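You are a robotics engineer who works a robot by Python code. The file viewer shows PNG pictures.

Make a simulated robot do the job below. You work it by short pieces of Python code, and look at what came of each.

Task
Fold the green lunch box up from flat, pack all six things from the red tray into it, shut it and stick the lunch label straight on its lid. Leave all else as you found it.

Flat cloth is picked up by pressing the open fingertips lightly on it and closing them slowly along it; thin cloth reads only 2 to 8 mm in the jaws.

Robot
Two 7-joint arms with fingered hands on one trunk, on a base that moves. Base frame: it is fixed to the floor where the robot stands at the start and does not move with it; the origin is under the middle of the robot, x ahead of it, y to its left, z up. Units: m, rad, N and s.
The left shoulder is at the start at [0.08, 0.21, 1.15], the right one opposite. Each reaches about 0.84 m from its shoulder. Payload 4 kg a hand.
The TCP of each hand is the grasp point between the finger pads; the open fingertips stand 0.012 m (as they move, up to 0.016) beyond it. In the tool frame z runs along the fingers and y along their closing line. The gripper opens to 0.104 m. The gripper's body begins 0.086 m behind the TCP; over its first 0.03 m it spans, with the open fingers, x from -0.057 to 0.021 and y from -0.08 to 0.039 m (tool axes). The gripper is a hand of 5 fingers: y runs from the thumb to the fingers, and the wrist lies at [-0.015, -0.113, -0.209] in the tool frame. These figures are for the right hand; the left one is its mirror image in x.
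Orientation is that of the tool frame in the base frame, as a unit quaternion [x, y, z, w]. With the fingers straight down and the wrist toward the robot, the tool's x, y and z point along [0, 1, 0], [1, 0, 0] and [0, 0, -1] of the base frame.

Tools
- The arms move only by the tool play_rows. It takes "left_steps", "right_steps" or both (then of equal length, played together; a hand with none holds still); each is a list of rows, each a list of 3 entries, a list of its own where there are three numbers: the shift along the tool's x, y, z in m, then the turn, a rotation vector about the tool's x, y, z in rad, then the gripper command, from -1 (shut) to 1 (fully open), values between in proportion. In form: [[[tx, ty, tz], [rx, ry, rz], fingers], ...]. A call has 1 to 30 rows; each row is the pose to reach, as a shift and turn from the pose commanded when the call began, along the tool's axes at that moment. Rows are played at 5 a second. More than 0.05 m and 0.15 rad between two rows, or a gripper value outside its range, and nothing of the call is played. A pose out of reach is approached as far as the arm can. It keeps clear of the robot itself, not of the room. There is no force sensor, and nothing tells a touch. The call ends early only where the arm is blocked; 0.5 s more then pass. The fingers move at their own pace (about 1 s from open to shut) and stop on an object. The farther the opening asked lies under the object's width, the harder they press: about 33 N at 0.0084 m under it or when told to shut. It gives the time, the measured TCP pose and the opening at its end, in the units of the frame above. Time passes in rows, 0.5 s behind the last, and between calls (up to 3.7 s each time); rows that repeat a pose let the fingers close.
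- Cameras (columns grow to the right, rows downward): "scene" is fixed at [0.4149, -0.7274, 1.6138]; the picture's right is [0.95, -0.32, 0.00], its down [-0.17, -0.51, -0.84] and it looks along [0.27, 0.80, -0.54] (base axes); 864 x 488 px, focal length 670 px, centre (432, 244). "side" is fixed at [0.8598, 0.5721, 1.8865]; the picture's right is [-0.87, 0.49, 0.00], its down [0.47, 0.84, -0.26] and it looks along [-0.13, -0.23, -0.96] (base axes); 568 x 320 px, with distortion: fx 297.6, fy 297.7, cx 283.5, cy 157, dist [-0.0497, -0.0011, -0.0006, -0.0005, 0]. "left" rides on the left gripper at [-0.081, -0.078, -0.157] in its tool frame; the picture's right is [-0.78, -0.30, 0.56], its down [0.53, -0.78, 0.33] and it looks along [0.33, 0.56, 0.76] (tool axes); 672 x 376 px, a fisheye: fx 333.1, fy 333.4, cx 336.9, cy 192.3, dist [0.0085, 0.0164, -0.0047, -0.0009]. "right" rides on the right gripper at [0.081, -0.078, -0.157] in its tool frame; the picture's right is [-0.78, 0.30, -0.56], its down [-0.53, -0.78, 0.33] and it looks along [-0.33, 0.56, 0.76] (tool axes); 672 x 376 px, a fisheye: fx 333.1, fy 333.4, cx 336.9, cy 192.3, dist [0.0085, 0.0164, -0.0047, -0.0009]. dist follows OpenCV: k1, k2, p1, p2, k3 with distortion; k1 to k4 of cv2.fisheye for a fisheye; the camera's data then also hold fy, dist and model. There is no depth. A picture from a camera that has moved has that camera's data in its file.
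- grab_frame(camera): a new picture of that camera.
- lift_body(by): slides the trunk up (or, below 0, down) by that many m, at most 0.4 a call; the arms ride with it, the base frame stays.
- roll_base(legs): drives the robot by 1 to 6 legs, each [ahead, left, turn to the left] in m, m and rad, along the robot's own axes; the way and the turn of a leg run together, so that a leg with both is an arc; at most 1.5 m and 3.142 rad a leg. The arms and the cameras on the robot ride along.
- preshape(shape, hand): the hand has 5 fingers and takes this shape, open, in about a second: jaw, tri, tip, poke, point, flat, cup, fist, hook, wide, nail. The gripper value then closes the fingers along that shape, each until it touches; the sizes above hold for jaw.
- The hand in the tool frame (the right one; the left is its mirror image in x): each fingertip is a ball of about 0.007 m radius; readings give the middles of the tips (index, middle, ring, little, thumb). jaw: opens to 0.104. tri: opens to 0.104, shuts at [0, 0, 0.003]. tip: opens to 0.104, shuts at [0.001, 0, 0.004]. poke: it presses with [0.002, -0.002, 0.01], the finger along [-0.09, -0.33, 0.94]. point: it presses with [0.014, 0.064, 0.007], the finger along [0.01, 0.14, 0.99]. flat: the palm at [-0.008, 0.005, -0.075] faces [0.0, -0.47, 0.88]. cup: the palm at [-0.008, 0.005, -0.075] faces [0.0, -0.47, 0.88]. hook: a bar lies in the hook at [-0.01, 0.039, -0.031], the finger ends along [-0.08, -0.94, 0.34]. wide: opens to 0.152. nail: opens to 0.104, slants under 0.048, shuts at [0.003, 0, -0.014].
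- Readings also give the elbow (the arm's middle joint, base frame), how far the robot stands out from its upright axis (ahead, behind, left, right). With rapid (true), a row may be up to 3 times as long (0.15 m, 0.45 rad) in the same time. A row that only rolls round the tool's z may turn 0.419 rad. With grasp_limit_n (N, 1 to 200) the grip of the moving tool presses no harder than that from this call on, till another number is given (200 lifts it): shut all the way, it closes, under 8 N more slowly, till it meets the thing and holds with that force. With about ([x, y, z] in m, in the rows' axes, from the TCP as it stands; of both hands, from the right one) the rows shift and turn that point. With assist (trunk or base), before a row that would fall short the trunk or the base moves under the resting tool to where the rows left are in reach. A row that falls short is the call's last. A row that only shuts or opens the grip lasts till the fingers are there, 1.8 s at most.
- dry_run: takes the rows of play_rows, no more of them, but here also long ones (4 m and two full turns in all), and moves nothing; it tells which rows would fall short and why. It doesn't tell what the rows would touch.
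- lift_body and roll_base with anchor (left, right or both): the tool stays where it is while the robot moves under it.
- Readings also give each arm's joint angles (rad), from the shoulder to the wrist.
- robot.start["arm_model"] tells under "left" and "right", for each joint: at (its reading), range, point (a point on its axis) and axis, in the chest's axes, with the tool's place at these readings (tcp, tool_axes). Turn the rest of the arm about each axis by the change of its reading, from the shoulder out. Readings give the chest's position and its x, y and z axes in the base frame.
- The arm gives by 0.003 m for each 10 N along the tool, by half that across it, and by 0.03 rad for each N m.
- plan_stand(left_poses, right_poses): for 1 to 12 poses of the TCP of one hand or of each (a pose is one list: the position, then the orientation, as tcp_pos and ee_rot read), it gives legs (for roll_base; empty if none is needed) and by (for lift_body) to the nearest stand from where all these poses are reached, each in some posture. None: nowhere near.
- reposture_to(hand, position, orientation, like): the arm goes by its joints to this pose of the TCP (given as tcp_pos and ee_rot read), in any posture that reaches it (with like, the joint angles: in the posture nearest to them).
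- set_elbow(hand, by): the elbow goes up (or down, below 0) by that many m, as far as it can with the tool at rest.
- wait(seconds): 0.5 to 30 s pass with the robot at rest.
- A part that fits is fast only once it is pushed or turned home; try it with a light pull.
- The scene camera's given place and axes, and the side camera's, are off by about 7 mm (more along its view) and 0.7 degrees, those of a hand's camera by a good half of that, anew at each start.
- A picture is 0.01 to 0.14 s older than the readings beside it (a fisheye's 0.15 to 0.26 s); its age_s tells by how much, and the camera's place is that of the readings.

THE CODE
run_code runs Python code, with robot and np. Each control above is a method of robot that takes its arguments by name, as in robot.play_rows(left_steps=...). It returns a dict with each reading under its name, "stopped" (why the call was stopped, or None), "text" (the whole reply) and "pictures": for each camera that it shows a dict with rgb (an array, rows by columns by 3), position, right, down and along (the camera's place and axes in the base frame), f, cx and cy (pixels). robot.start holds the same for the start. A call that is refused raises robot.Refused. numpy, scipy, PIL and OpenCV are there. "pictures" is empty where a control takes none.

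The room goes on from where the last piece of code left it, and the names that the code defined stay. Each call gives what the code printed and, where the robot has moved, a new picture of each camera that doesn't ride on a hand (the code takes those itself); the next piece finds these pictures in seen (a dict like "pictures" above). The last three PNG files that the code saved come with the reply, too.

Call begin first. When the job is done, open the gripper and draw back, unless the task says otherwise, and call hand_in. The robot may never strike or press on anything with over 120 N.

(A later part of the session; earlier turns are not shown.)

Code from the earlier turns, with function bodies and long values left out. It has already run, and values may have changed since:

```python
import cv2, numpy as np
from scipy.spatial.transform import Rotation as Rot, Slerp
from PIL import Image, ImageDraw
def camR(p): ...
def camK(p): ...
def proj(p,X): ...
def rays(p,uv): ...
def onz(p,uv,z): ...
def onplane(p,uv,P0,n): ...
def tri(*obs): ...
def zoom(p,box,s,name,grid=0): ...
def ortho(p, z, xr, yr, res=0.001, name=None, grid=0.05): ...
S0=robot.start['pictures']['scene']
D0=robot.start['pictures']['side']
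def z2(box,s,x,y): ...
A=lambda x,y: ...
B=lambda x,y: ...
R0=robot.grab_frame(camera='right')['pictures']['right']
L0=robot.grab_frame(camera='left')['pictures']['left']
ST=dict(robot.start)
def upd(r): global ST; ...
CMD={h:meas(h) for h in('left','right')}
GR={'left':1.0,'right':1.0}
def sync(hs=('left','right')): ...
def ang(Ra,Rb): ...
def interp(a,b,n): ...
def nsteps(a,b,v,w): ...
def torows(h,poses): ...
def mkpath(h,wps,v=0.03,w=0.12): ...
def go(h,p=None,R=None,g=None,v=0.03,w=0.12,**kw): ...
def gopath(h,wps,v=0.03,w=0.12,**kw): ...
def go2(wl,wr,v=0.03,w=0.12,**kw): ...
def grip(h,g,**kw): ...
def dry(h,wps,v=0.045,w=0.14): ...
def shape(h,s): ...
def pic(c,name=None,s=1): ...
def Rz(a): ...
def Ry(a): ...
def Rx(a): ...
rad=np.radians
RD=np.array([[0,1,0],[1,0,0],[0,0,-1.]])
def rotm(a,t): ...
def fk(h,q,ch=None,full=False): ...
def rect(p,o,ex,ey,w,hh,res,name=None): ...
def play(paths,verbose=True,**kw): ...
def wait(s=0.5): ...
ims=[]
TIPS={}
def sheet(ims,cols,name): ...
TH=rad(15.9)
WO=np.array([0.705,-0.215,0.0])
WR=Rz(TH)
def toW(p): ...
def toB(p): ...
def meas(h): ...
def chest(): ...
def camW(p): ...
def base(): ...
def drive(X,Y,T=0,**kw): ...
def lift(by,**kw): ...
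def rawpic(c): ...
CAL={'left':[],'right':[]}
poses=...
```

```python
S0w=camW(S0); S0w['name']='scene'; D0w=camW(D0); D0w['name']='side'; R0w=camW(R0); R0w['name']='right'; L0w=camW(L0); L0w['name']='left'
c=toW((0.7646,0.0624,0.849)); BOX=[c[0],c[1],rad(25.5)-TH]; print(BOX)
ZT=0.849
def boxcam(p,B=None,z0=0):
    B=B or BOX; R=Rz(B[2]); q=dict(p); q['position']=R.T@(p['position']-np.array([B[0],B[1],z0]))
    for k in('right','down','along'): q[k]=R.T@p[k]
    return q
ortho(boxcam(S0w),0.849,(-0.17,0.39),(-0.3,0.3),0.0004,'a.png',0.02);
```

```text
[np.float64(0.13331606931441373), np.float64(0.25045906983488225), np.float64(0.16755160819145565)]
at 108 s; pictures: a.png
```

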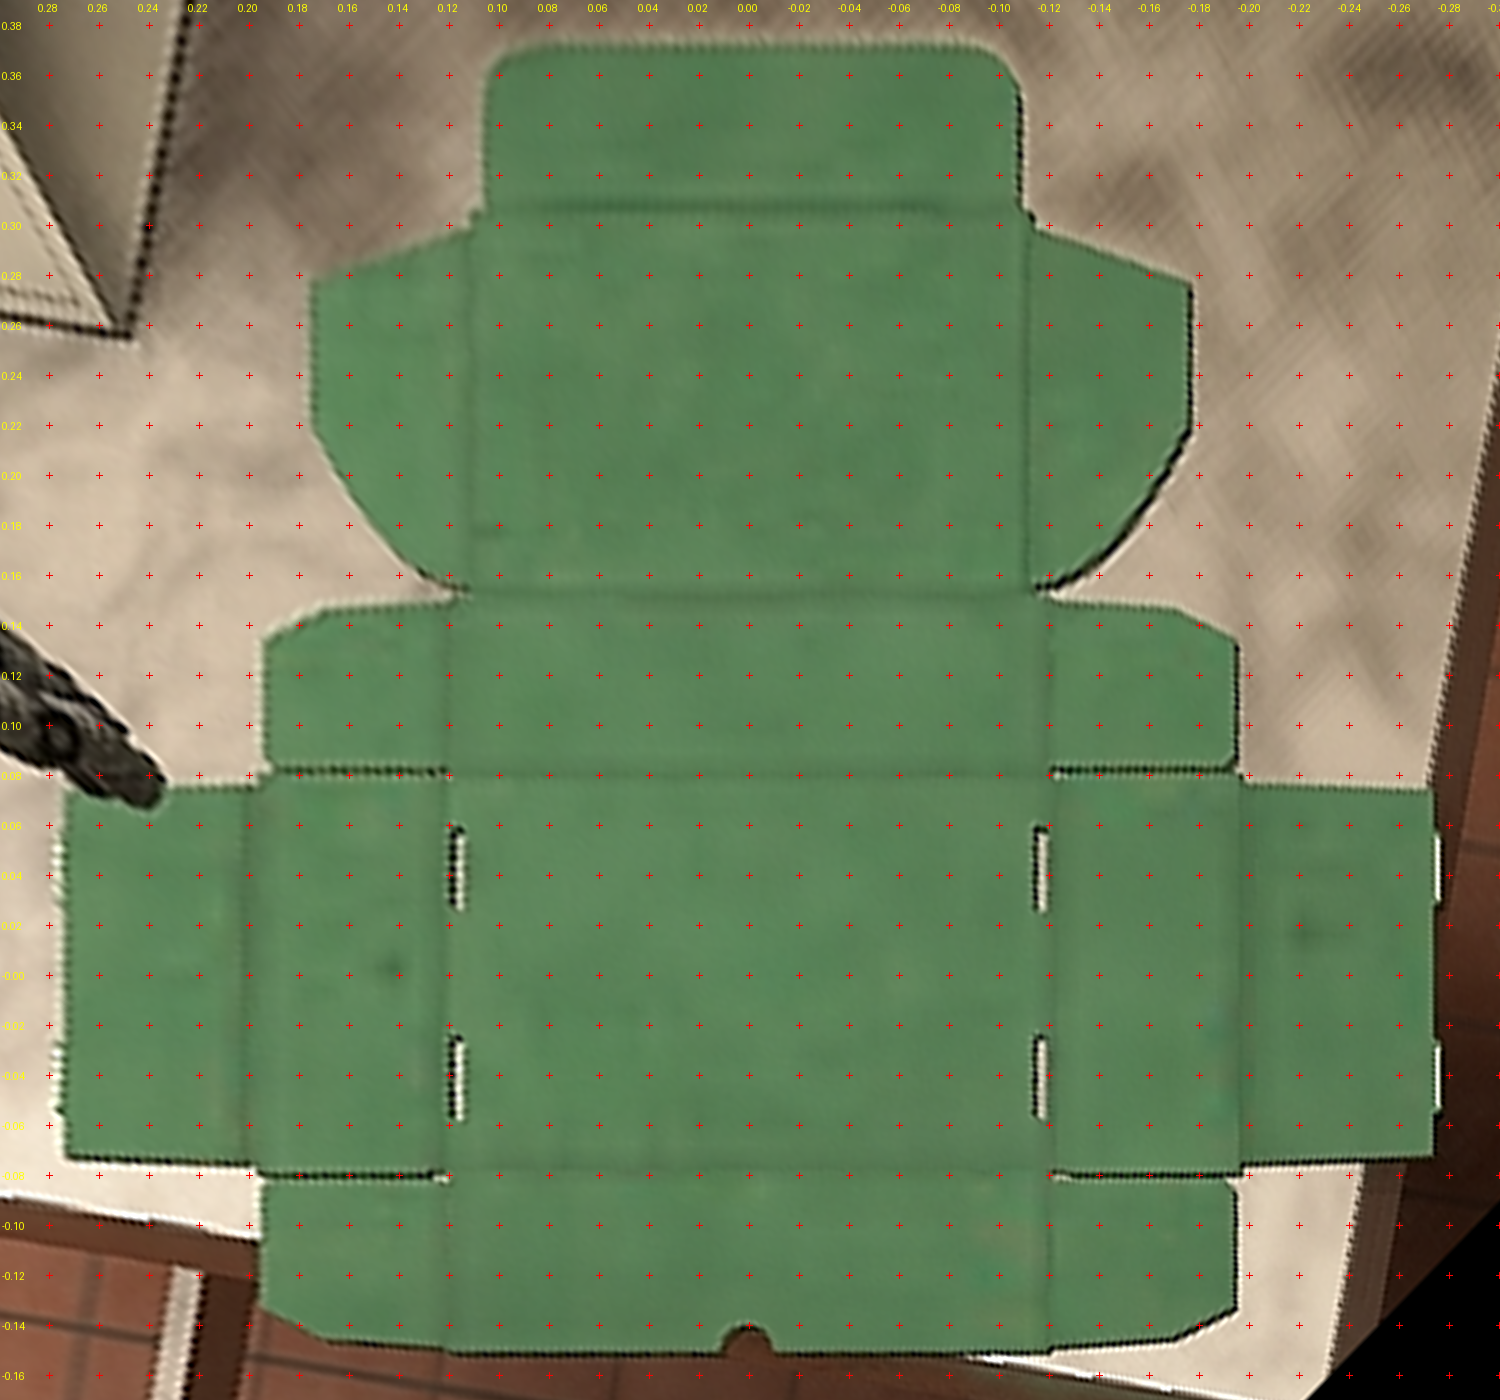

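```python
from scipy.optimize import least_squares
def green(rgb):
    a=rgb.astype(np.float32); return (a[...,1]-a[...,0])/(a[...,1]+a[...,0]+20)
def edgepts(p,s=4):
    a=p['rgb'].astype(np.float32); g=green(p['rgb'])
    m=(g>0.06)&(a[...,1]>a[...,2]+8)&(a[...,1]>45)
    n,lab,st,_=cv2.connectedComponentsWithStats(m.astype(np.uint8)); k=1+np.argmax(st[1:,4]); m=(lab==k).astype(np.uint8)
    cs,_=cv2.findContours(m,cv2.RETR_LIST,cv2.CHAIN_APPROX_NONE)
    from scipy.ndimage import map_coordinates, gaussian_filter
    sm=gaussian_filter(m.astype(float),1.5); gy,gx=np.gradient(sm); out=[]; H,W=m.shape
    for c in cs:
        for x,y in c[::2,0]:
            if x<6 or y<6 or x>W-7 or y>H-7: continue
            nn=-np.array([gx[y,x],gy[y,x]]); L=np.linalg.norm(nn)
            if L<0.15: continue
            nn/=L; t=np.arange(-3.5,4.01,0.25)
            prof=np.stack([map_coordinates(a[...,i],[y+t*nn[1],x+t*nn[0]],order=1) for i in range(3)],1)
            d=prof[-1]-prof[0]
            if prof[-1].sum()<90 or prof[-1,1]>prof[-1,0]-3 and prof[-1,0]<200 or np.linalg.norm(d)<40 or prof[-1,0]>250: continue
            f=(prof-prof[0])@d/(d@d); i=np.argmax(f>0.5)
            if i==0: continue
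            tt=t[i-1]+0.25*(0.5-f[i-1])/(f[i]-f[i-1]); out.append((x+tt*nn[0],y+tt*nn[1]))
    return np.array(out)
half=np.array([(-0.151,0.011),(-0.151,0.120),(-0.146,0.170),(-0.133,0.195),(-0.081,0.195),(-0.076,0.202),(-0.073,0.274),(0.074,0.274),(0.077,0.202),(0.083,0.195),(0.133,0.195),(0.146,0.170),(0.150,0.120),(0.156,0.120),(0.166,0.139),(0.19,0.159),(0.218,0.176),(0.277,0.176),(0.298,0.113),(0.308,0.107),(0.353,0.107),(0.367,0.101),(0.373,0.087)])
def segs(hf):
    P=np.r_[hf,(hf*[1,-1])[::-1]]; return P[:-1],P[1:]
def segdist(Q,A_,B_):
    d=B_-A_; t=np.clip(((Q[:,None]-A_)*d).sum(2)/(d*d).sum(1),0,1); D=Q[:,None]-(A_+t[...,None]*d); dd=np.linalg.norm(D,axis=2); k=dd.argmin(1)
    nrm=np.c_[-d[:,1],d[:,0]]/np.linalg.norm(d,axis=1)[:,None]; i=np.arange(len(Q))
    return dd[i,k]*np.sign((D[i,k]*nrm[k]).sum(1))
def applycal(p,c):
    R=camR(p); q=dict(p); q['position']=p['position']+R.T@c[:3]; R2=Rot.from_rotvec(c[3:6]).as_matrix()@R
    q['right'],q['down'],q['along']=R2; return q
views=[S0w,D0w,R0w,L0w]+CAL['left']+CAL['right']
EP=[edgepts(p) for p in views]; print([len(e) for e in EP])
names=['scene','side','left','right']
def resid(x,sel=None):
    B=x[:3]; z=x[3]; hf=half+x[28:28+half.size].reshape(-1,2); A_,B_=segs(hf); out=[]
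    for j,(p,e) in enumerate(zip(views,EP)):
        k=names.index(p['name']); q=applycal(p,x[4+6*k:10+6*k]); Q=onz(boxcam(q,list(B)),e,z)[:,:2]
        out.append(segdist(Q,A_,B_)/0.001)
    if sel: return out
    pri=np.r_[x[4:28]/np.array(([0.005]*3+[0.01]*3)*4)*3, x[28:]/0.001*2]
    return np.r_[np.concatenate(out),pri]
x0=np.r_[BOX,0.849,np.zeros(24),np.zeros(half.size)]
sol=least_squares(resid,x0,loss='soft_l1',f_scale=3,x_scale=0.001,max_nfev=20)
sol=least_squares(resid,sol.x,loss='cauchy',f_scale=1,x_scale=0.001,max_nfev=25)
x=sol.x; print(x[:4]); print(x[4:28].reshape(4,6)); print([round(float(np.median(abs(r))),2) for r in resid(x,1)]); print(half+x[28:].reshape(-1,2))
```

```text
[420, 181, 386, 166, 273, 208, 170, 307, 242, 144, 427, 349, 377, 306, 419, 279]
[0.1309 0.2581 0.1776 0.8524]
[[-0.0008 -0.002   0.0015 -0.0021  0.0069  0.0083]
 [ 0.0065  0.0001 -0.0004 -0.0001 -0.0011  0.0075]
 [-0.0036  0.0047 -0.0049  0.0086 -0.0063 -0.0051]
 [ 0.0006 -0.0032  0.0008 -0.0067 -0.0061 -0.001 ]]
[0.59, 0.5, 0.63, 0.78, 1.26, 1.6, 2.72, 0.77, 1.43, 0.91, 1.38, 0.55, 1.12, 0.68, 1.7, 1.14]
[[-0.1513 -0.0118]
 [-0.153   0.1033]
 [-0.1432  0.1944]
 [-0.1031  0.1963]
 [ 0.2047 -0.2515]
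 [-0.0786  0.1881]
 [-0.0735  0.2749]
 [ 0.0731  0.275 ]
 [ 0.0773  0.1855]
 [-0.1337 -0.1319]
 [ 0.1241  0.2118]
 [ 0.1466  0.1703]
 [ 0.1509  0.1035]
 [ 0.1559  0.1263]
 [ 0.1639  0.1397]
 [ 0.1863  0.159 ]
 [ 0.2179  0.1765]
 [ 0.2772  0.1759]
 [ 0.2984  0.1155]
 [ 0.3092  0.1075]
 [ 0.353   0.1075]
 [ 0.3673  0.1012]
 [ 0.3724  0.0871]]
at 108 s; pictures: none, as the robot has not moved
```

```python
def segs(hf):
    P=np.r_[hf,(hf*[1,-1])[::-1]]; A_,B_=[P[:-1]],[P[1:]]
    for su in(1,-1):
        for sv in(1,-1):
            u0,u1=sorted((su*0.025,su*0.058)); v0,v1=sorted((sv*0.1140,sv*0.1195))
            Q=np.array([(u0,v0),(u1,v0),(u1,v1),(u0,v1),(u0,v0)]); A_.append(Q[:-1]); B_.append(Q[1:])
    return np.concatenate(A_),np.concatenate(B_)
xx=x.copy(); xx[28:]=0
EP0=[e.copy() for e in EP]
rs=resid(xx,1); EP=[e[abs(r)<6] for e,r in zip(EP0,rs)]
def resid2(x):
    r=resid(x); return np.r_[r, x[28:]/0.001*3]
def fun(x):
    r=np.concatenate(resid(x,1)); r=np.sign(r)*np.sqrt(2*1.0*(np.sqrt(1+r*r)-1))
    return np.r_[r,x[4:28]/np.array(([0.005]*3+[0.01]*3)*4)*4, x[28:]/0.001*4]
sol=least_squares(fun,xx,x_scale=0.001,max_nfev=25); x=sol.x
print(x[:4]); print(x[4:28].reshape(4,6)); print([round(float(np.median(abs(r))),2) for r in resid(x,1)]); print((x[28:]*1000).round(1))
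CC={n:x[4+6*k:10+6*k].copy() for k,n in enumerate(names)}
# per-view leftover shift
for j,(p,e) in enumerate(zip(views,EP)):
    q=applycal(p,CC[p['name']]); Q=onz(boxcam(q,list(x[:3])),e,x[3])[:,:2]; A_,B_=segs(half+x[28:].reshape(-1,2))
    s=least_squares(lambda d:segdist(Q@Rz(d[2])[:2,:2].T+d[:2],A_,B_)/0.001,[0,0,0],loss='soft_l1',x_scale=0.001)
    print(p['name'],(s.x*1000).round(1),np.median(abs(s.fun)).round(2))
```

```text
[0.1305 0.258  0.1774 0.8533]
[[-0.0005 -0.0025  0.0028 -0.0022  0.0067  0.0082]
 [ 0.002   0.0006 -0.0007 -0.0005 -0.0045  0.0067]
 [-0.0034  0.0039 -0.0054  0.0097 -0.0055 -0.0041]
 [ 0.0001 -0.0043  0.0001 -0.0057 -0.0083 -0.0002]]
[0.49, 0.49, 0.47, 0.68, 0.92, 1.3, 0.92, 0.63, 1.26, 1.21, 1.03, 0.42, 1.05, 0.48, 1.21, 0.61]
[-0.2 -0.5  0.1 -0.2  0.2  0.1 -0.3  0.4  0.3 -0.5 -0.2 -0.3 -0.2  0.5  0.1  0.7 -0.4 -0.5 -0.7 -0.8  0.5  0.2  0.8  0.2  0.2 -0.3 -0.8 -0.1 -1.1  0.7 -0.5
  0.7 -0.   0.   0.6 -0.1  1.2  0.9  0.4  0.5  0.1  0.2  0.2  0.2 -0.   0.1]
scene [0.  0.  0.2] 0.49
side [-0.  -0.   0.5] 0.46
right [ 0.4 -0.   0.4] 0.41
left [-0.4 -0.8 -1.9] 0.63
left [-1.1 -0.5  1.4] 0.57
left [-1.7 -1.6  2.9] 0.22
left [0.4 0.6 1.8] 0.38
left [ 0.9 -0.2  1.5] 0.47
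left [ 1.3 -1.2  4.3] 0.46
left [1.2 0.5 1.1] 0.38
right [-1.2 -0.7  0.5] 0.37
right [0.2 0.4 1. ] 0.35
right [-1.2  1.3  2.8] 0.38
right [0.  0.8 1.1] 0.51
right [ 0.5 -1.6  0.7] 0.57
right [0.2 0.3 4.2] 0.52
at 108 s; pictures: none, as the robot has not moved
```

```python
BOX=list(x[:3]); ZT=0.8525
def pic(c,name=None,s=1):
    p=applycal(rawpic(c),CC[c])
    if name:
        im=Image.fromarray(p['rgb']); im.resize((int(im.width*s),int(im.height*s)),Image.BICUBIC).save(name)
    return p
def bw(u,v,z=0,B=None):
    B=BOX if B is None else B; return np.array([B[0],B[1],ZT])+Rz(B[2])@np.array([u,v,z])
def wb(p,B=None):
    B=BOX if B is None else B; return (np.array(p)-np.array([B[0],B[1],ZT]))@Rz(B[2])
ANG=dict(F=0,B=0,L=0,R=0,Li=0,Ri=0,FL=0,FR=0,BL=0,BR=0,lid=0,T=0,DL=0,DR=0)
def T4(R=np.eye(3),t=(0,0,0)):
    M=np.eye(4); M[:3,:3]=R; M[:3,3]=t; return M
def frames(A=None):
    A={**ANG,**(A or {})}; a={k:rad(v) for k,v in A.items()}; F={'base':np.eye(4)}
    # each panel: local x outward from its hinge, local z = inner face
    def hinge(t,yaw,an): return T4(Rz(yaw),t)@T4(Ry(-an))
    F['F']=hinge((-0.080,0,0),np.pi,a['F']); F['B']=hinge((0.080,0,0),0,a['B'])
    for s,sg in(('L',1),('R',-1)):
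        F[s]=hinge((0,sg*0.122,0),sg*np.pi/2,a[s]); F[s+'s']=F[s]@hinge((0.074,0,0),0,a[s+'i']/2); F[s+'i']=F[s+'s']@hinge((0.007,0,0),0,a[s+'i']/2)
        F['F'+s]=F['F']@hinge((0,-sg*0.120,0),-sg*np.pi/2,a['F'+s]); F['B'+s]=F['B']@hinge((0,sg*0.120,0),sg*np.pi/2,a['B'+s])
    F['lid']=F['B']@hinge((0.072,0,0),0,a['lid']); F['T']=F['lid']@hinge((0.156,0,0),0,a['T'])
    for s,sg in(('L',1),('R',-1)): F['D'+s]=F['lid']@hinge((0,sg*0.111,0),sg*np.pi/2,a['D'+s])
    return F
ear=np.array([(0,0.002),(0.075,0.002),(0.075,0.053),(0.05,0.066),(0,0.070)])
dust=np.array([(0,0.003),(0.012,0.004),(0.028,0.013),(0.048,0.036),(0.065,0.066),(0.065,0.125),(0,0.147)])
POLY={'base':[(-.08,-.122),(.08,-.122),(.08,.122),(-.08,.122)],'F':[(0,-.12),(.071,-.12),(.071,.12),(0,.12)],'B':[(0,-.12),(.072,-.12),(.072,.12),(0,.12)],
 'lid':[(0,-.111),(.156,-.111),(.156,.111),(0,.111)],'T':[(0,-.107),(.045,-.107),(.059,-.101),(.065,-.087),(.065,.087),(.059,.101),(.045,.107),(0,.107)],
 'FL':ear,'FR':ear*[1,-1],'BL':ear*[1,-1],'BR':ear,'DL':dust*[1,-1],'DR':dust}
for s in'LR':
    POLY[s]=[(0,-.079),(.074,-.079),(.074,.079),(0,.079)]; POLY[s+'i']=[(0,-.076),(.072,-.0735),(.072,.0735),(0,.076)]
def panels(A=None,B=None):
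    F=frames(A); B=BOX if B is None else B; W=T4(Rz(B[2]),(B[0],B[1],ZT)); out={}
    for k,P in POLY.items():
        P=np.array(P,float); out[k]=(np.c_[P,np.zeros(len(P)),np.ones(len(P))]@(W@F[k]).T)[:,:3]
    return out
def pp(k,x,y,z=0,A=None,B=None):
    B=BOX if B is None else B; return (T4(Rz(B[2]),(B[0],B[1],ZT))@frames(A)[k]@np.array([x,y,z,1.]))[:3]
def overlay(p,A=None,B=None,s=2,box=None,name=None,pts=(),only=None):
    im=Image.fromarray(p['rgb']); box=box or (0,0,im.width,im.height); im=im.crop(box); im=im.resize((int(im.width*s),int(im.height*s)),Image.BICUBIC); d=ImageDraw.Draw(im)
    f=lambda X:[tuple(q) for q in (proj(p,X)-box[:2]+.5)*s]
    for k,P in panels(A,B).items():
        if only is not None and k not in only: continue
        Q=np.concatenate([np.linspace(P[i],P[(i+1)%len(P)],8) for i in range(len(P))])
        ok=((Q-p['position'])@p['along'])>0.01
        if ok.all(): d.line(f(Q),fill=(255,60,255),width=1)
    for X in pts:
        u,v=f(X)[0]; d.ellipse([u-3,v-3,u+3,v+3],outline='cyan')
    if name: im.save(name)
    return im
def settle(hs,n=1):
    hs=[hs] if isinstance(hs,str) else hs; tg={h:CMD[h] for h in hs}
    for i in range(n):
        wait(0.5); sync(hs); play({h:[(tg[h][0],tg[h][1],GR[h])]*2 for h in hs},verbose=False)
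    for h in hs:
        m=meas(h); print(' settle',h,np.round((m[0]-tg[h][0])*1000,1),np.round(Rot.from_matrix(m[1]@tg[h][1].T).as_rotvec(),3))
def tips(h):
    p,R=meas(h); return p+np.array(ST[h+'_fingertips'])@R.T
RL=Rz(rad(-20))@RD; RR=Rz(rad(20))@RD
go2([(bw(0.03,0.09,0.05),RL)],[(bw(0.03,-0.09,0.05),RR)])
for i in range(3): settle(['left','right'])
for i in range(3): wait(0.5); print(meas('left')[0],meas('right')[0])
print(ST['left_joint angles'],ST['right_joint angles'],ST['left_elbow'],ST['right_elbow'])
overlay(pic('left'),name='a.png',pts=tips('right')); overlay(pic('right'),name='b.png',pts=tips('left'));
```

```text
left at [0.1397 0.3561 0.8993] err mm [-4.4  4.2 -3.2] ang 0.006 open 0.0003 t 109.8
right at [0.1714 0.1784 0.9071] err mm [-4.5  3.6  4.6] ang 0.005 open 0.0 t 109.8
 settle left [ 2.  -0.8  0.9] [-0.006 -0.001  0.002]
 settle right [-0.  -0.9 -0.1] [0.003 0.    0.002]
 settle left [-1.  -0.1  0.1] [-0.002  0.004 -0.006]
 settle right [ 0.   0.1 -0.4] [-0.008 -0.    -0.   ]
 settle left [0.5 1.5 1.2] [ 0.004  0.    -0.003]
 settle right [ 0.4 -0.3 -0.3] [ 0.006  0.    -0.001]
[0.1447 0.3536 0.9038] [0.1762 0.1746 0.902 ]
[0.1447 0.3535 0.9038] [0.1763 0.1744 0.9018]
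[0.1447 0.3535 0.9038] [0.1763 0.1744 0.9018]
[0.929, 1.232, -1.724, 1.833, 0.78, -0.991, 0.733] [0.513, 1.262, -1.66, 1.62, 0.744, -1.063, 0.925] [0.3989, 0.3922, 1.1212] [0.6943, -0.374, 1.1328]
at 116 s; pictures: scene, side, a.png, b.png
```

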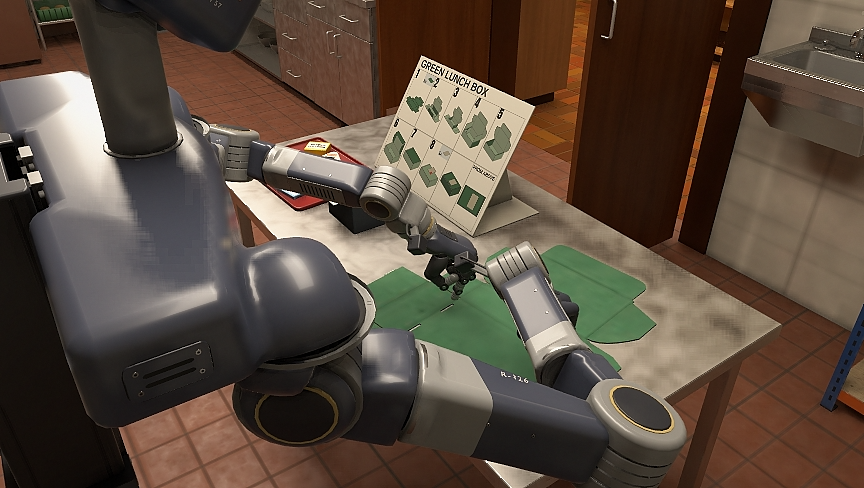

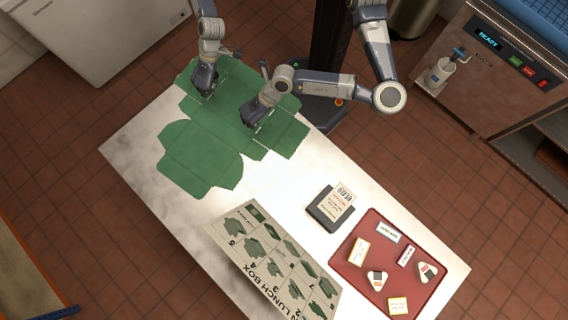

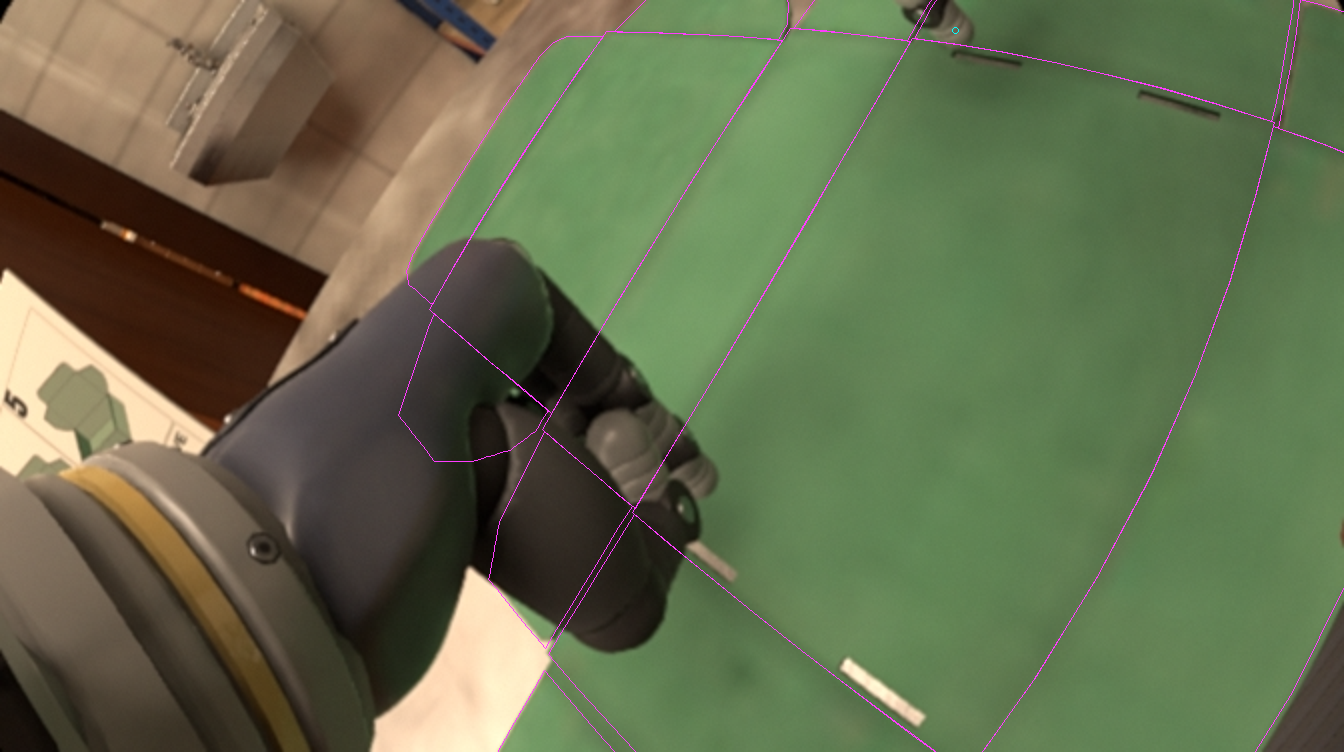

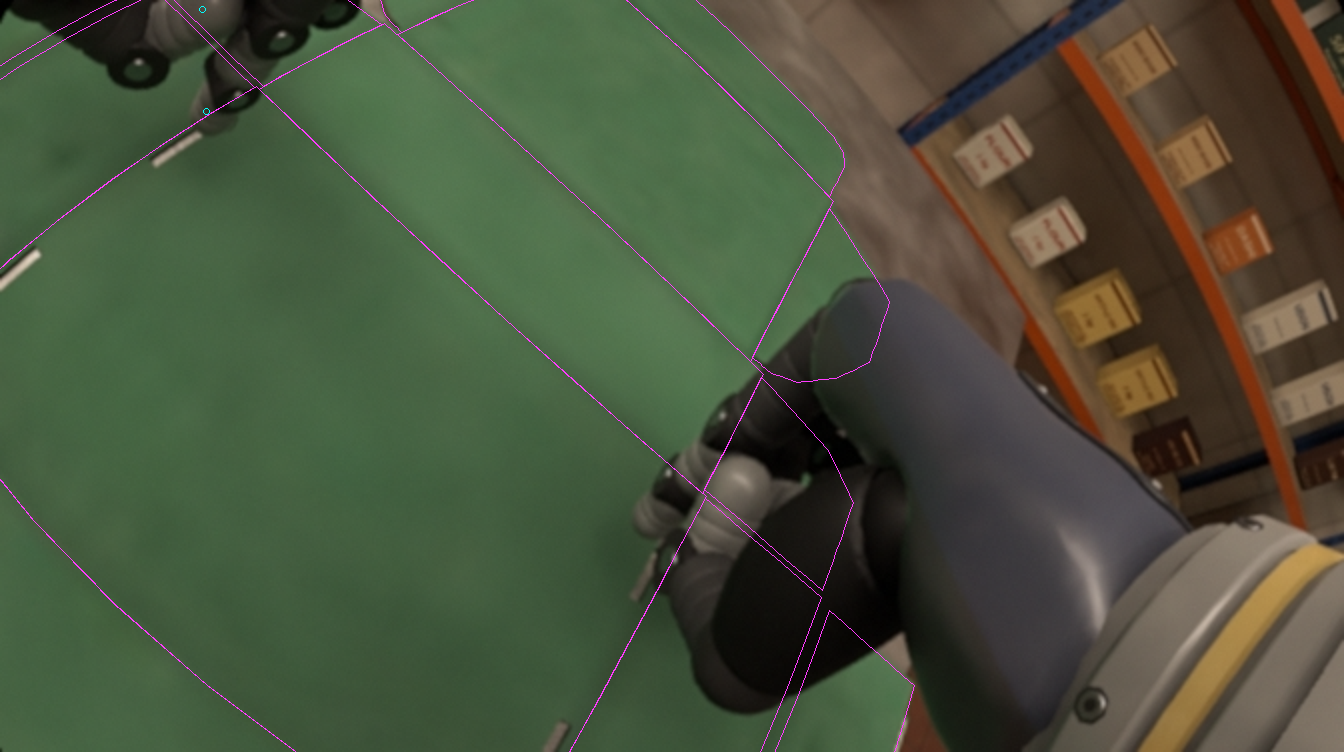

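```python
def trim(hs,k=0.5):
    hs=[hs] if isinstance(hs,str) else hs; tg={h:CMD[h] for h in hs}; wait(0.5)
    for h in hs:
        m=meas(h); p,R=CMD[h]; CMD[h]=(p+k*(m[0]-p), R@Rot.from_rotvec(k*Rot.from_matrix(R.T@m[1]).as_rotvec()).as_matrix())
    play({h:[(tg[h][0],tg[h][1],GR[h])] for h in hs},verbose=False)
trim(['left','right'])
for z in [0.02,0.015,0.013,0.0115,0.010,0.0085,0.007]:
    go2([(bw(0.03,0.09,z),RL)],[(bw(0.03,-0.09,z),RR)],v=0.015,verbose=False)
    print(z,[ (round(meas(h)[0][2]-ZT,4), ST[h+'_fingertips'][0], round(tips(h)[0][2]-ZT,4)) for h in CMD])
```

```text
0.02 [(np.float64(0.021), [-0.0018, 0.0003, 0.003], np.float64(0.018)), (np.float64(0.0212), [0.0031, -0.0003, 0.0024], np.float64(0.0188))]
0.015 [(np.float64(0.0148), [-0.0018, 0.0003, 0.003], np.float64(0.0118)), (np.float64(0.016), [0.0031, -0.0003, 0.0024], np.float64(0.0136))]
0.013 [(np.float64(0.013), [-0.0018, 0.0003, 0.003], np.float64(0.01)), (np.float64(0.0128), [0.0031, -0.0003, 0.0024], np.float64(0.0104))]
0.0115 [(np.float64(0.0119), [-0.0018, 0.0003, 0.003], np.float64(0.0089)), (np.float64(0.0117), [0.0031, -0.0003, 0.0024], np.float64(0.0093))]
0.01 [(np.float64(0.0114), [-0.0018, 0.0003, 0.003], np.float64(0.0084)), (np.float64(0.011), [0.003, -0.0022, 0.0018], np.float64(0.0092))]
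0.0085 [(np.float64(0.0115), [-0.0037, 0.0, 0.0036], np.float64(0.0079)), (np.float64(0.0109), [0.003, -0.0022, 0.0018], np.float64(0.0091))]
0.007 [(np.float64(0.0113), [-0.0024, -0.0003, 0.0022], np.float64(0.0091)), (np.float64(0.0114), [0.003, -0.0011, 0.0032], np.float64(0.0082))]
at 121 s; pictures: scene, side
```

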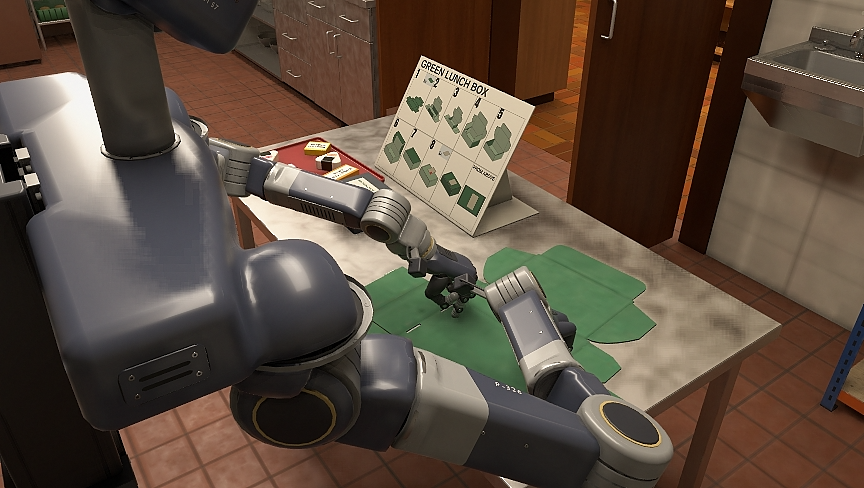

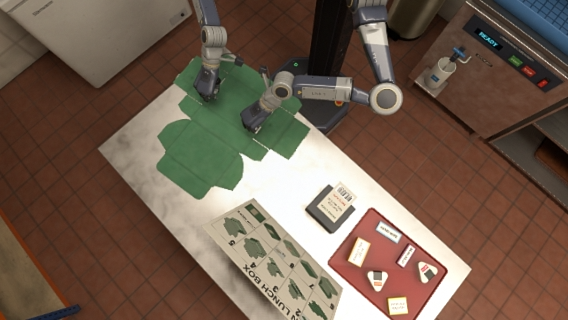

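```python
B1=[0.11,0.14,0.0]
def dragto(B0,B1,pl,pr,z=0.009,n=14):
    Rl0,Rr0=CMD['left'][1],CMD['right'][1]; P={'left':[],'right':[]}
    for i in range(n+1):
        t=i/n; B=[a+(b-a)*t for a,b in zip(B0,B1)]
        P['left'].append((bw(*pl,z,B),Rz(B[2]-B0[2])@Rl0,GR['left'])); P['right'].append((bw(*pr,z,B),Rz(B[2]-B0[2])@Rr0,GR['right']))
    return play(P)
dragto(BOX,B1,(0.03,0.09),(0.03,-0.09))
BOX=B1
go2([(bw(0.03,0.09,0.03),RL),(bw(-0.03,0.20,0.16),RD)],[(bw(0.03,-0.09,0.03),RR),(bw(-0.03,-0.2,0.16),RD)])
wait(0.5)
PL=pic('left');PR=pic('right');overlay(PL,name='a.png'); overlay(PR,name='b.png');
```

```text
left at [0.1407 0.2314 0.8619] err mm [0.7 1.4 0.4] ang 0.008 open 0.0003 t 124.6
right at [0.1416 0.0509 0.8642] err mm [1.6 0.9 2.7] ang 0.016 open 0.0 t 124.6
left at [0.0828 0.3429 1.0118] err mm [ 2.8  2.9 -0.7] ang 0.006 open 0.0003 t 127.3
right at [ 0.0808 -0.0612  1.0118] err mm [ 0.8 -1.2 -0.7] ang 0.004 open 0.0 t 127.3
at 128 s; pictures: scene, side, a.png, b.png
```

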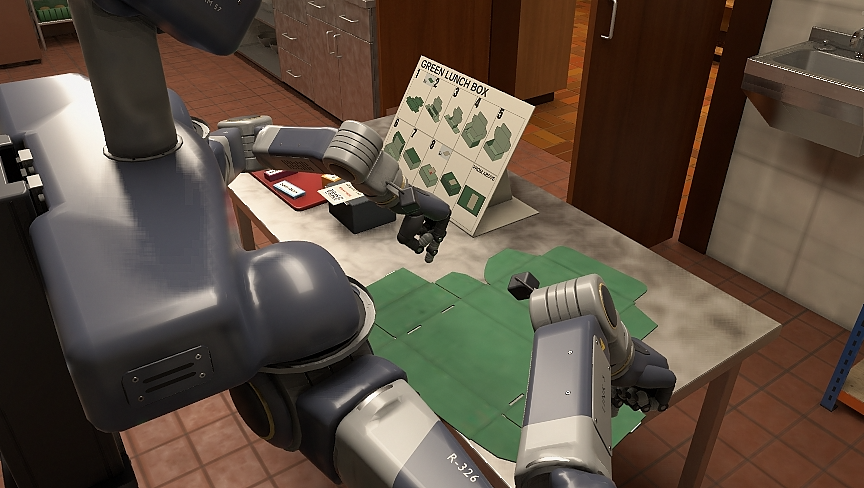

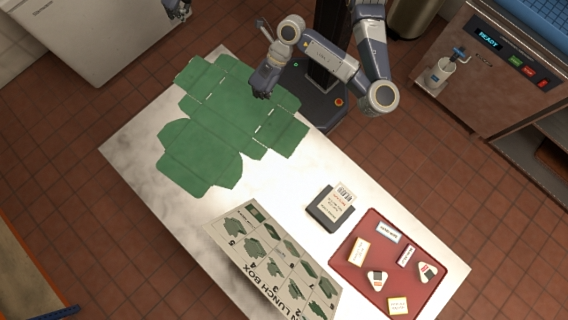

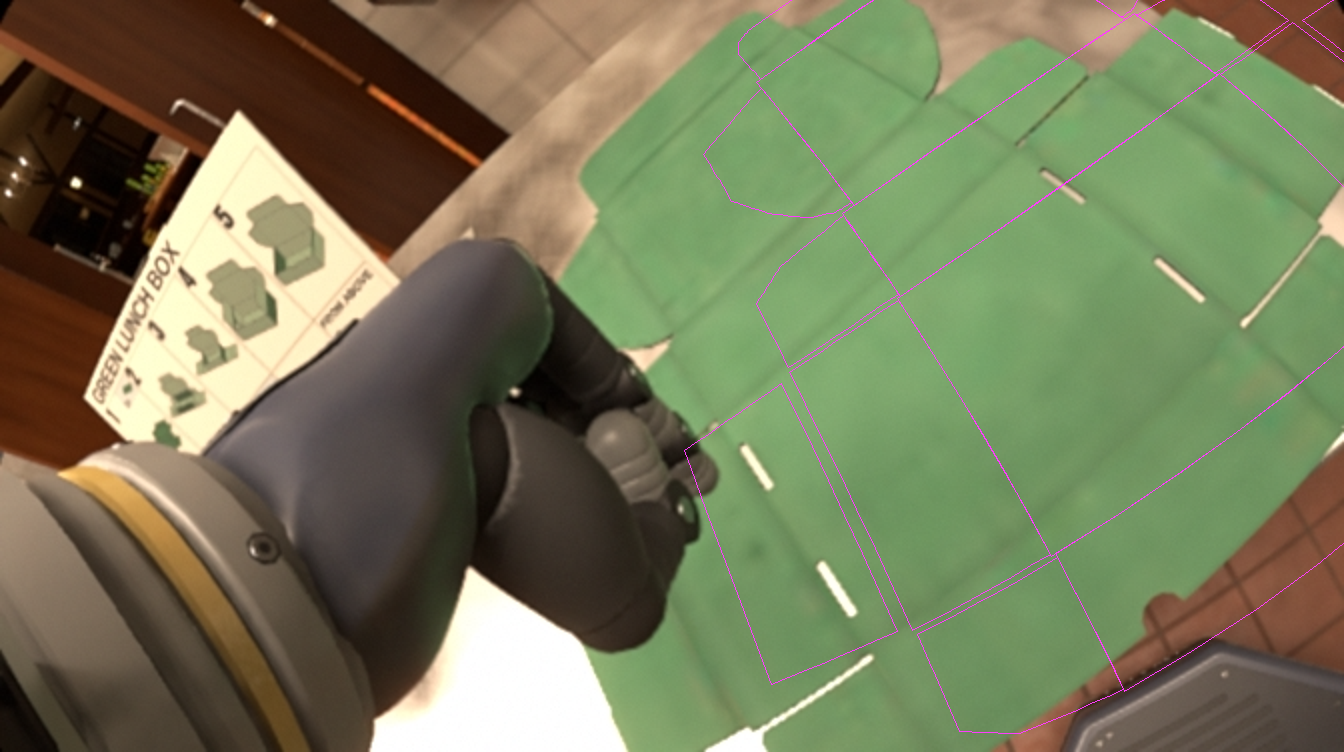

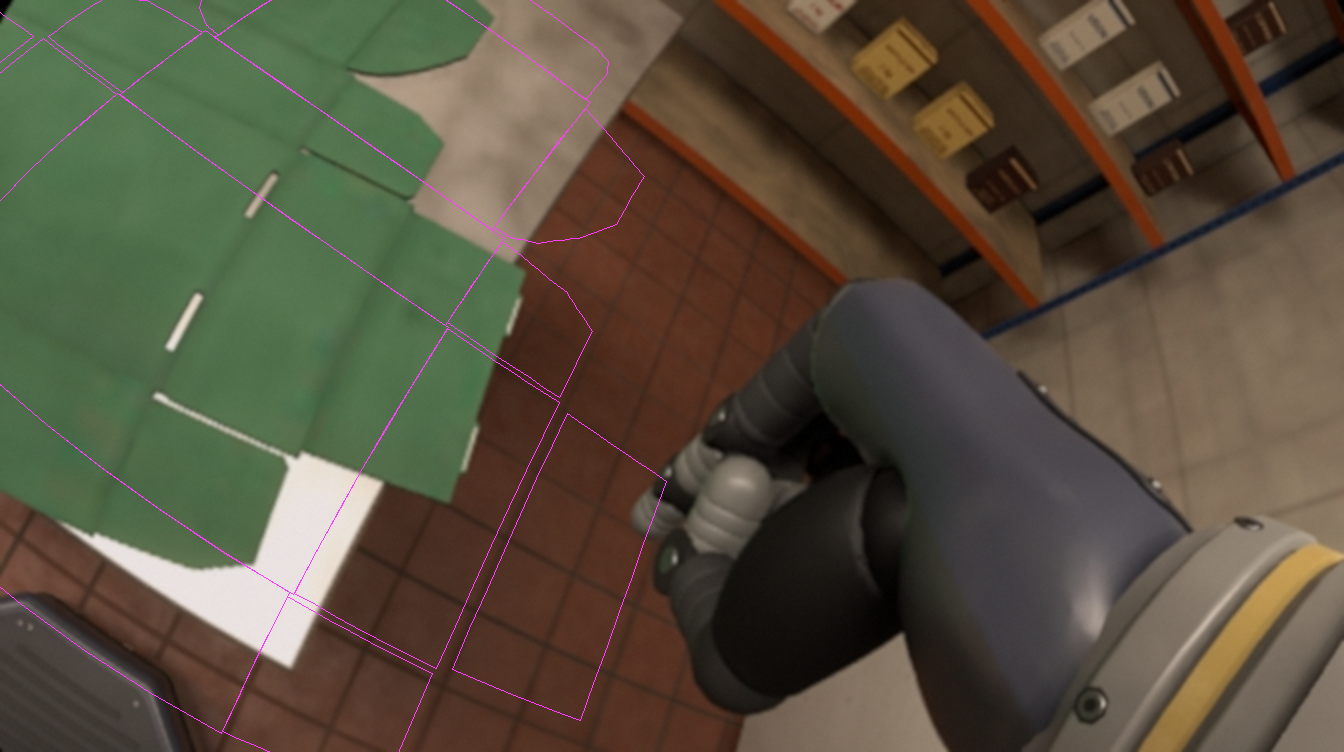

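```python
HF=half+x[28:].reshape(-1,2)
def fitflat(ps,B0,thr=8):
    A_,B_=segs(HF); Q=np.concatenate([onz(p,edgepts(p),ZT+0.001)[:,:2] for p in ps])
    f=lambda d:segdist((Q-d[:2])@Rz(d[2])[:2,:2],A_,B_)/0.001
    s=least_squares(f,B0,loss='soft_l1',f_scale=3,x_scale=0.001); s=least_squares(f,s.x,loss='cauchy',f_scale=1,x_scale=0.001)
    print('fit',s.x,np.median(abs(s.fun)).round(2),len(Q)); return list(s.x)
BOX=fitflat([PL,PR],list(x[:3])); print(x[:3]); print(ST['left_fingertips'])
for nm,p in(('a',PR),):
    ortho(p,ZT-0.001,(-0.05,0.3),(-0.08,0.3),0.0004,'a.png',0.02)
ortho(applycal(D0w,CC['side']),ZT-0.001,(-0.1,0.7),(-0.1,1.3),0.001,'b.png',0.1);
```

```text
fit [0.1279 0.2545 0.1742] 1.18 833
[0.1305 0.258  0.1774]
[[-0.0031, 0.0008, 0.0029], [0.0084, -0.004, -0.0472], [0.0252, -0.0067, -0.0545], [0.0365, -0.0078, -0.061], [-0.007, -0.0035, -0.0405]]
at 128 s; pictures: a.png, b.png
```

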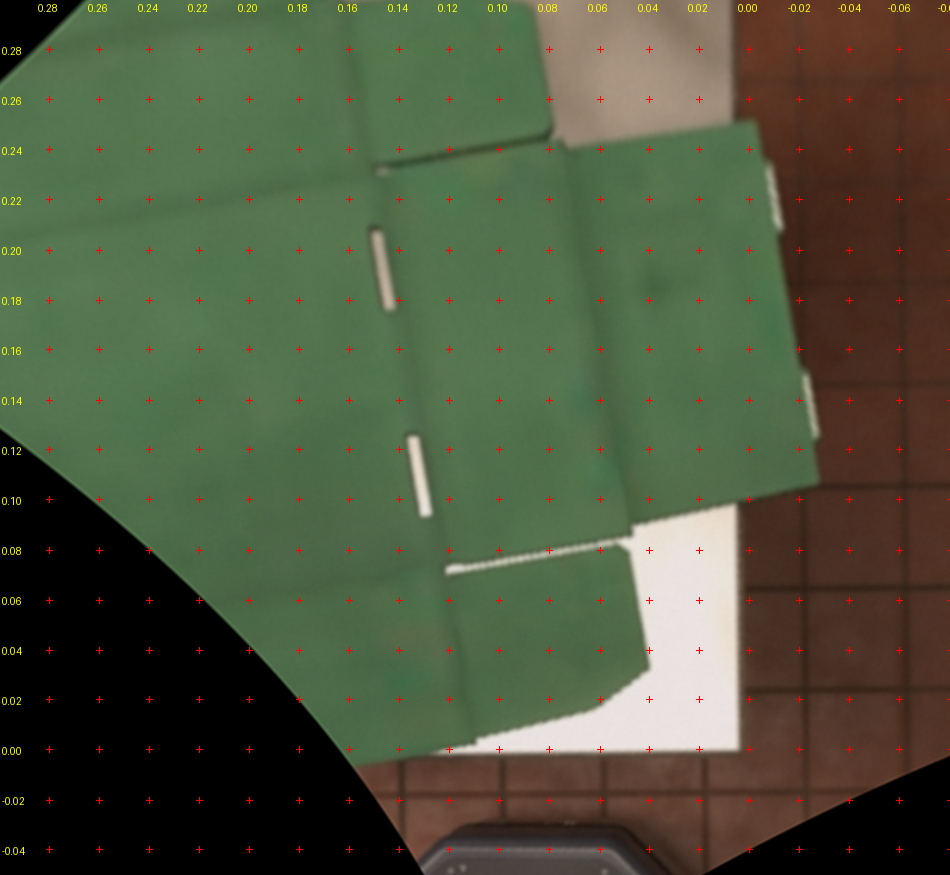

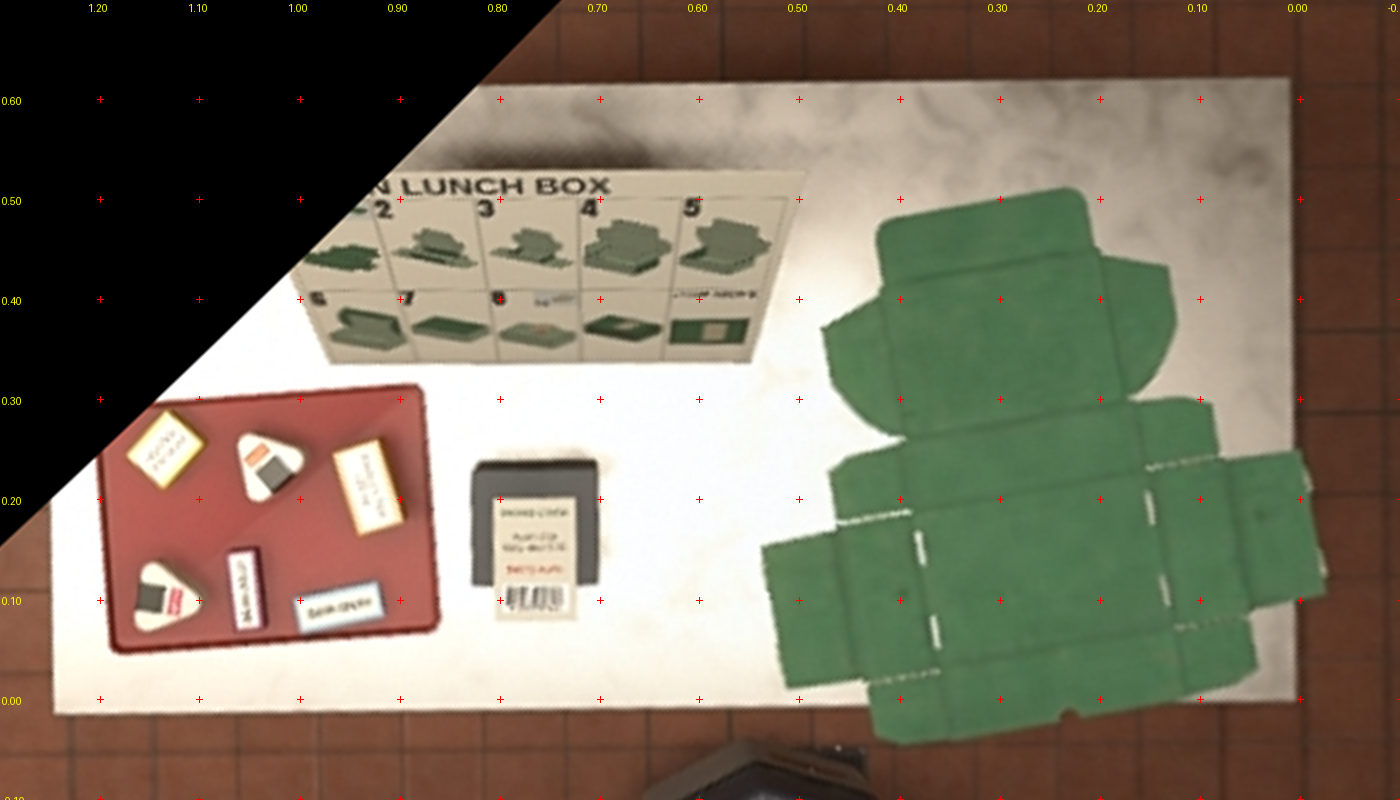

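```python
pT=np.array([0.5672,0.0307,1.0874]); RT=RD
Sc=applycal(S0,CC['scene'])
lab=['poke','poke shut','point','point shut','flat','hook','hook shut','tip','tip shut','nail','nail shut','tri','tri shut','jaw','jaw shut']
outs=[]
for nm,xx in(('point',0.010),('point',-0.043),('flat',-0.047),('jaw',0.0),('poke',0.003),('tip shut',0.0)):
    a=ims[lab.index(nm)].resize((200,160),Image.LANCZOS); full=np.zeros((488,864,3),np.uint8); full[140:300,270:470]=np.array(a)
    q=dict(Sc); q['rgb']=full
    o=pT+RT@np.array([xx,-0.13,0.03]); im=Image.fromarray(rect(q,o,RT[:,1],-RT[:,2],0.26,0.23,0.0005)); d=ImageDraw.Draw(im)
    for y in np.arange(-0.12,0.13,0.02):
        for z in np.arange(-0.2,0.03,0.02):
            u=(y+0.13)/0.0005; v=(z+0.2)/0.0005; d.ellipse([u-1,v-1,u+1,v+1],fill='yellow' if abs(y)+abs(z)>1e-6 else 'red')
    d.text((5,5),nm+' x=%.3f'%xx,fill='cyan'); outs.append(im)
sheet(outs,3,'a.png')
```

```text
at 128 s; pictures: a.png
```

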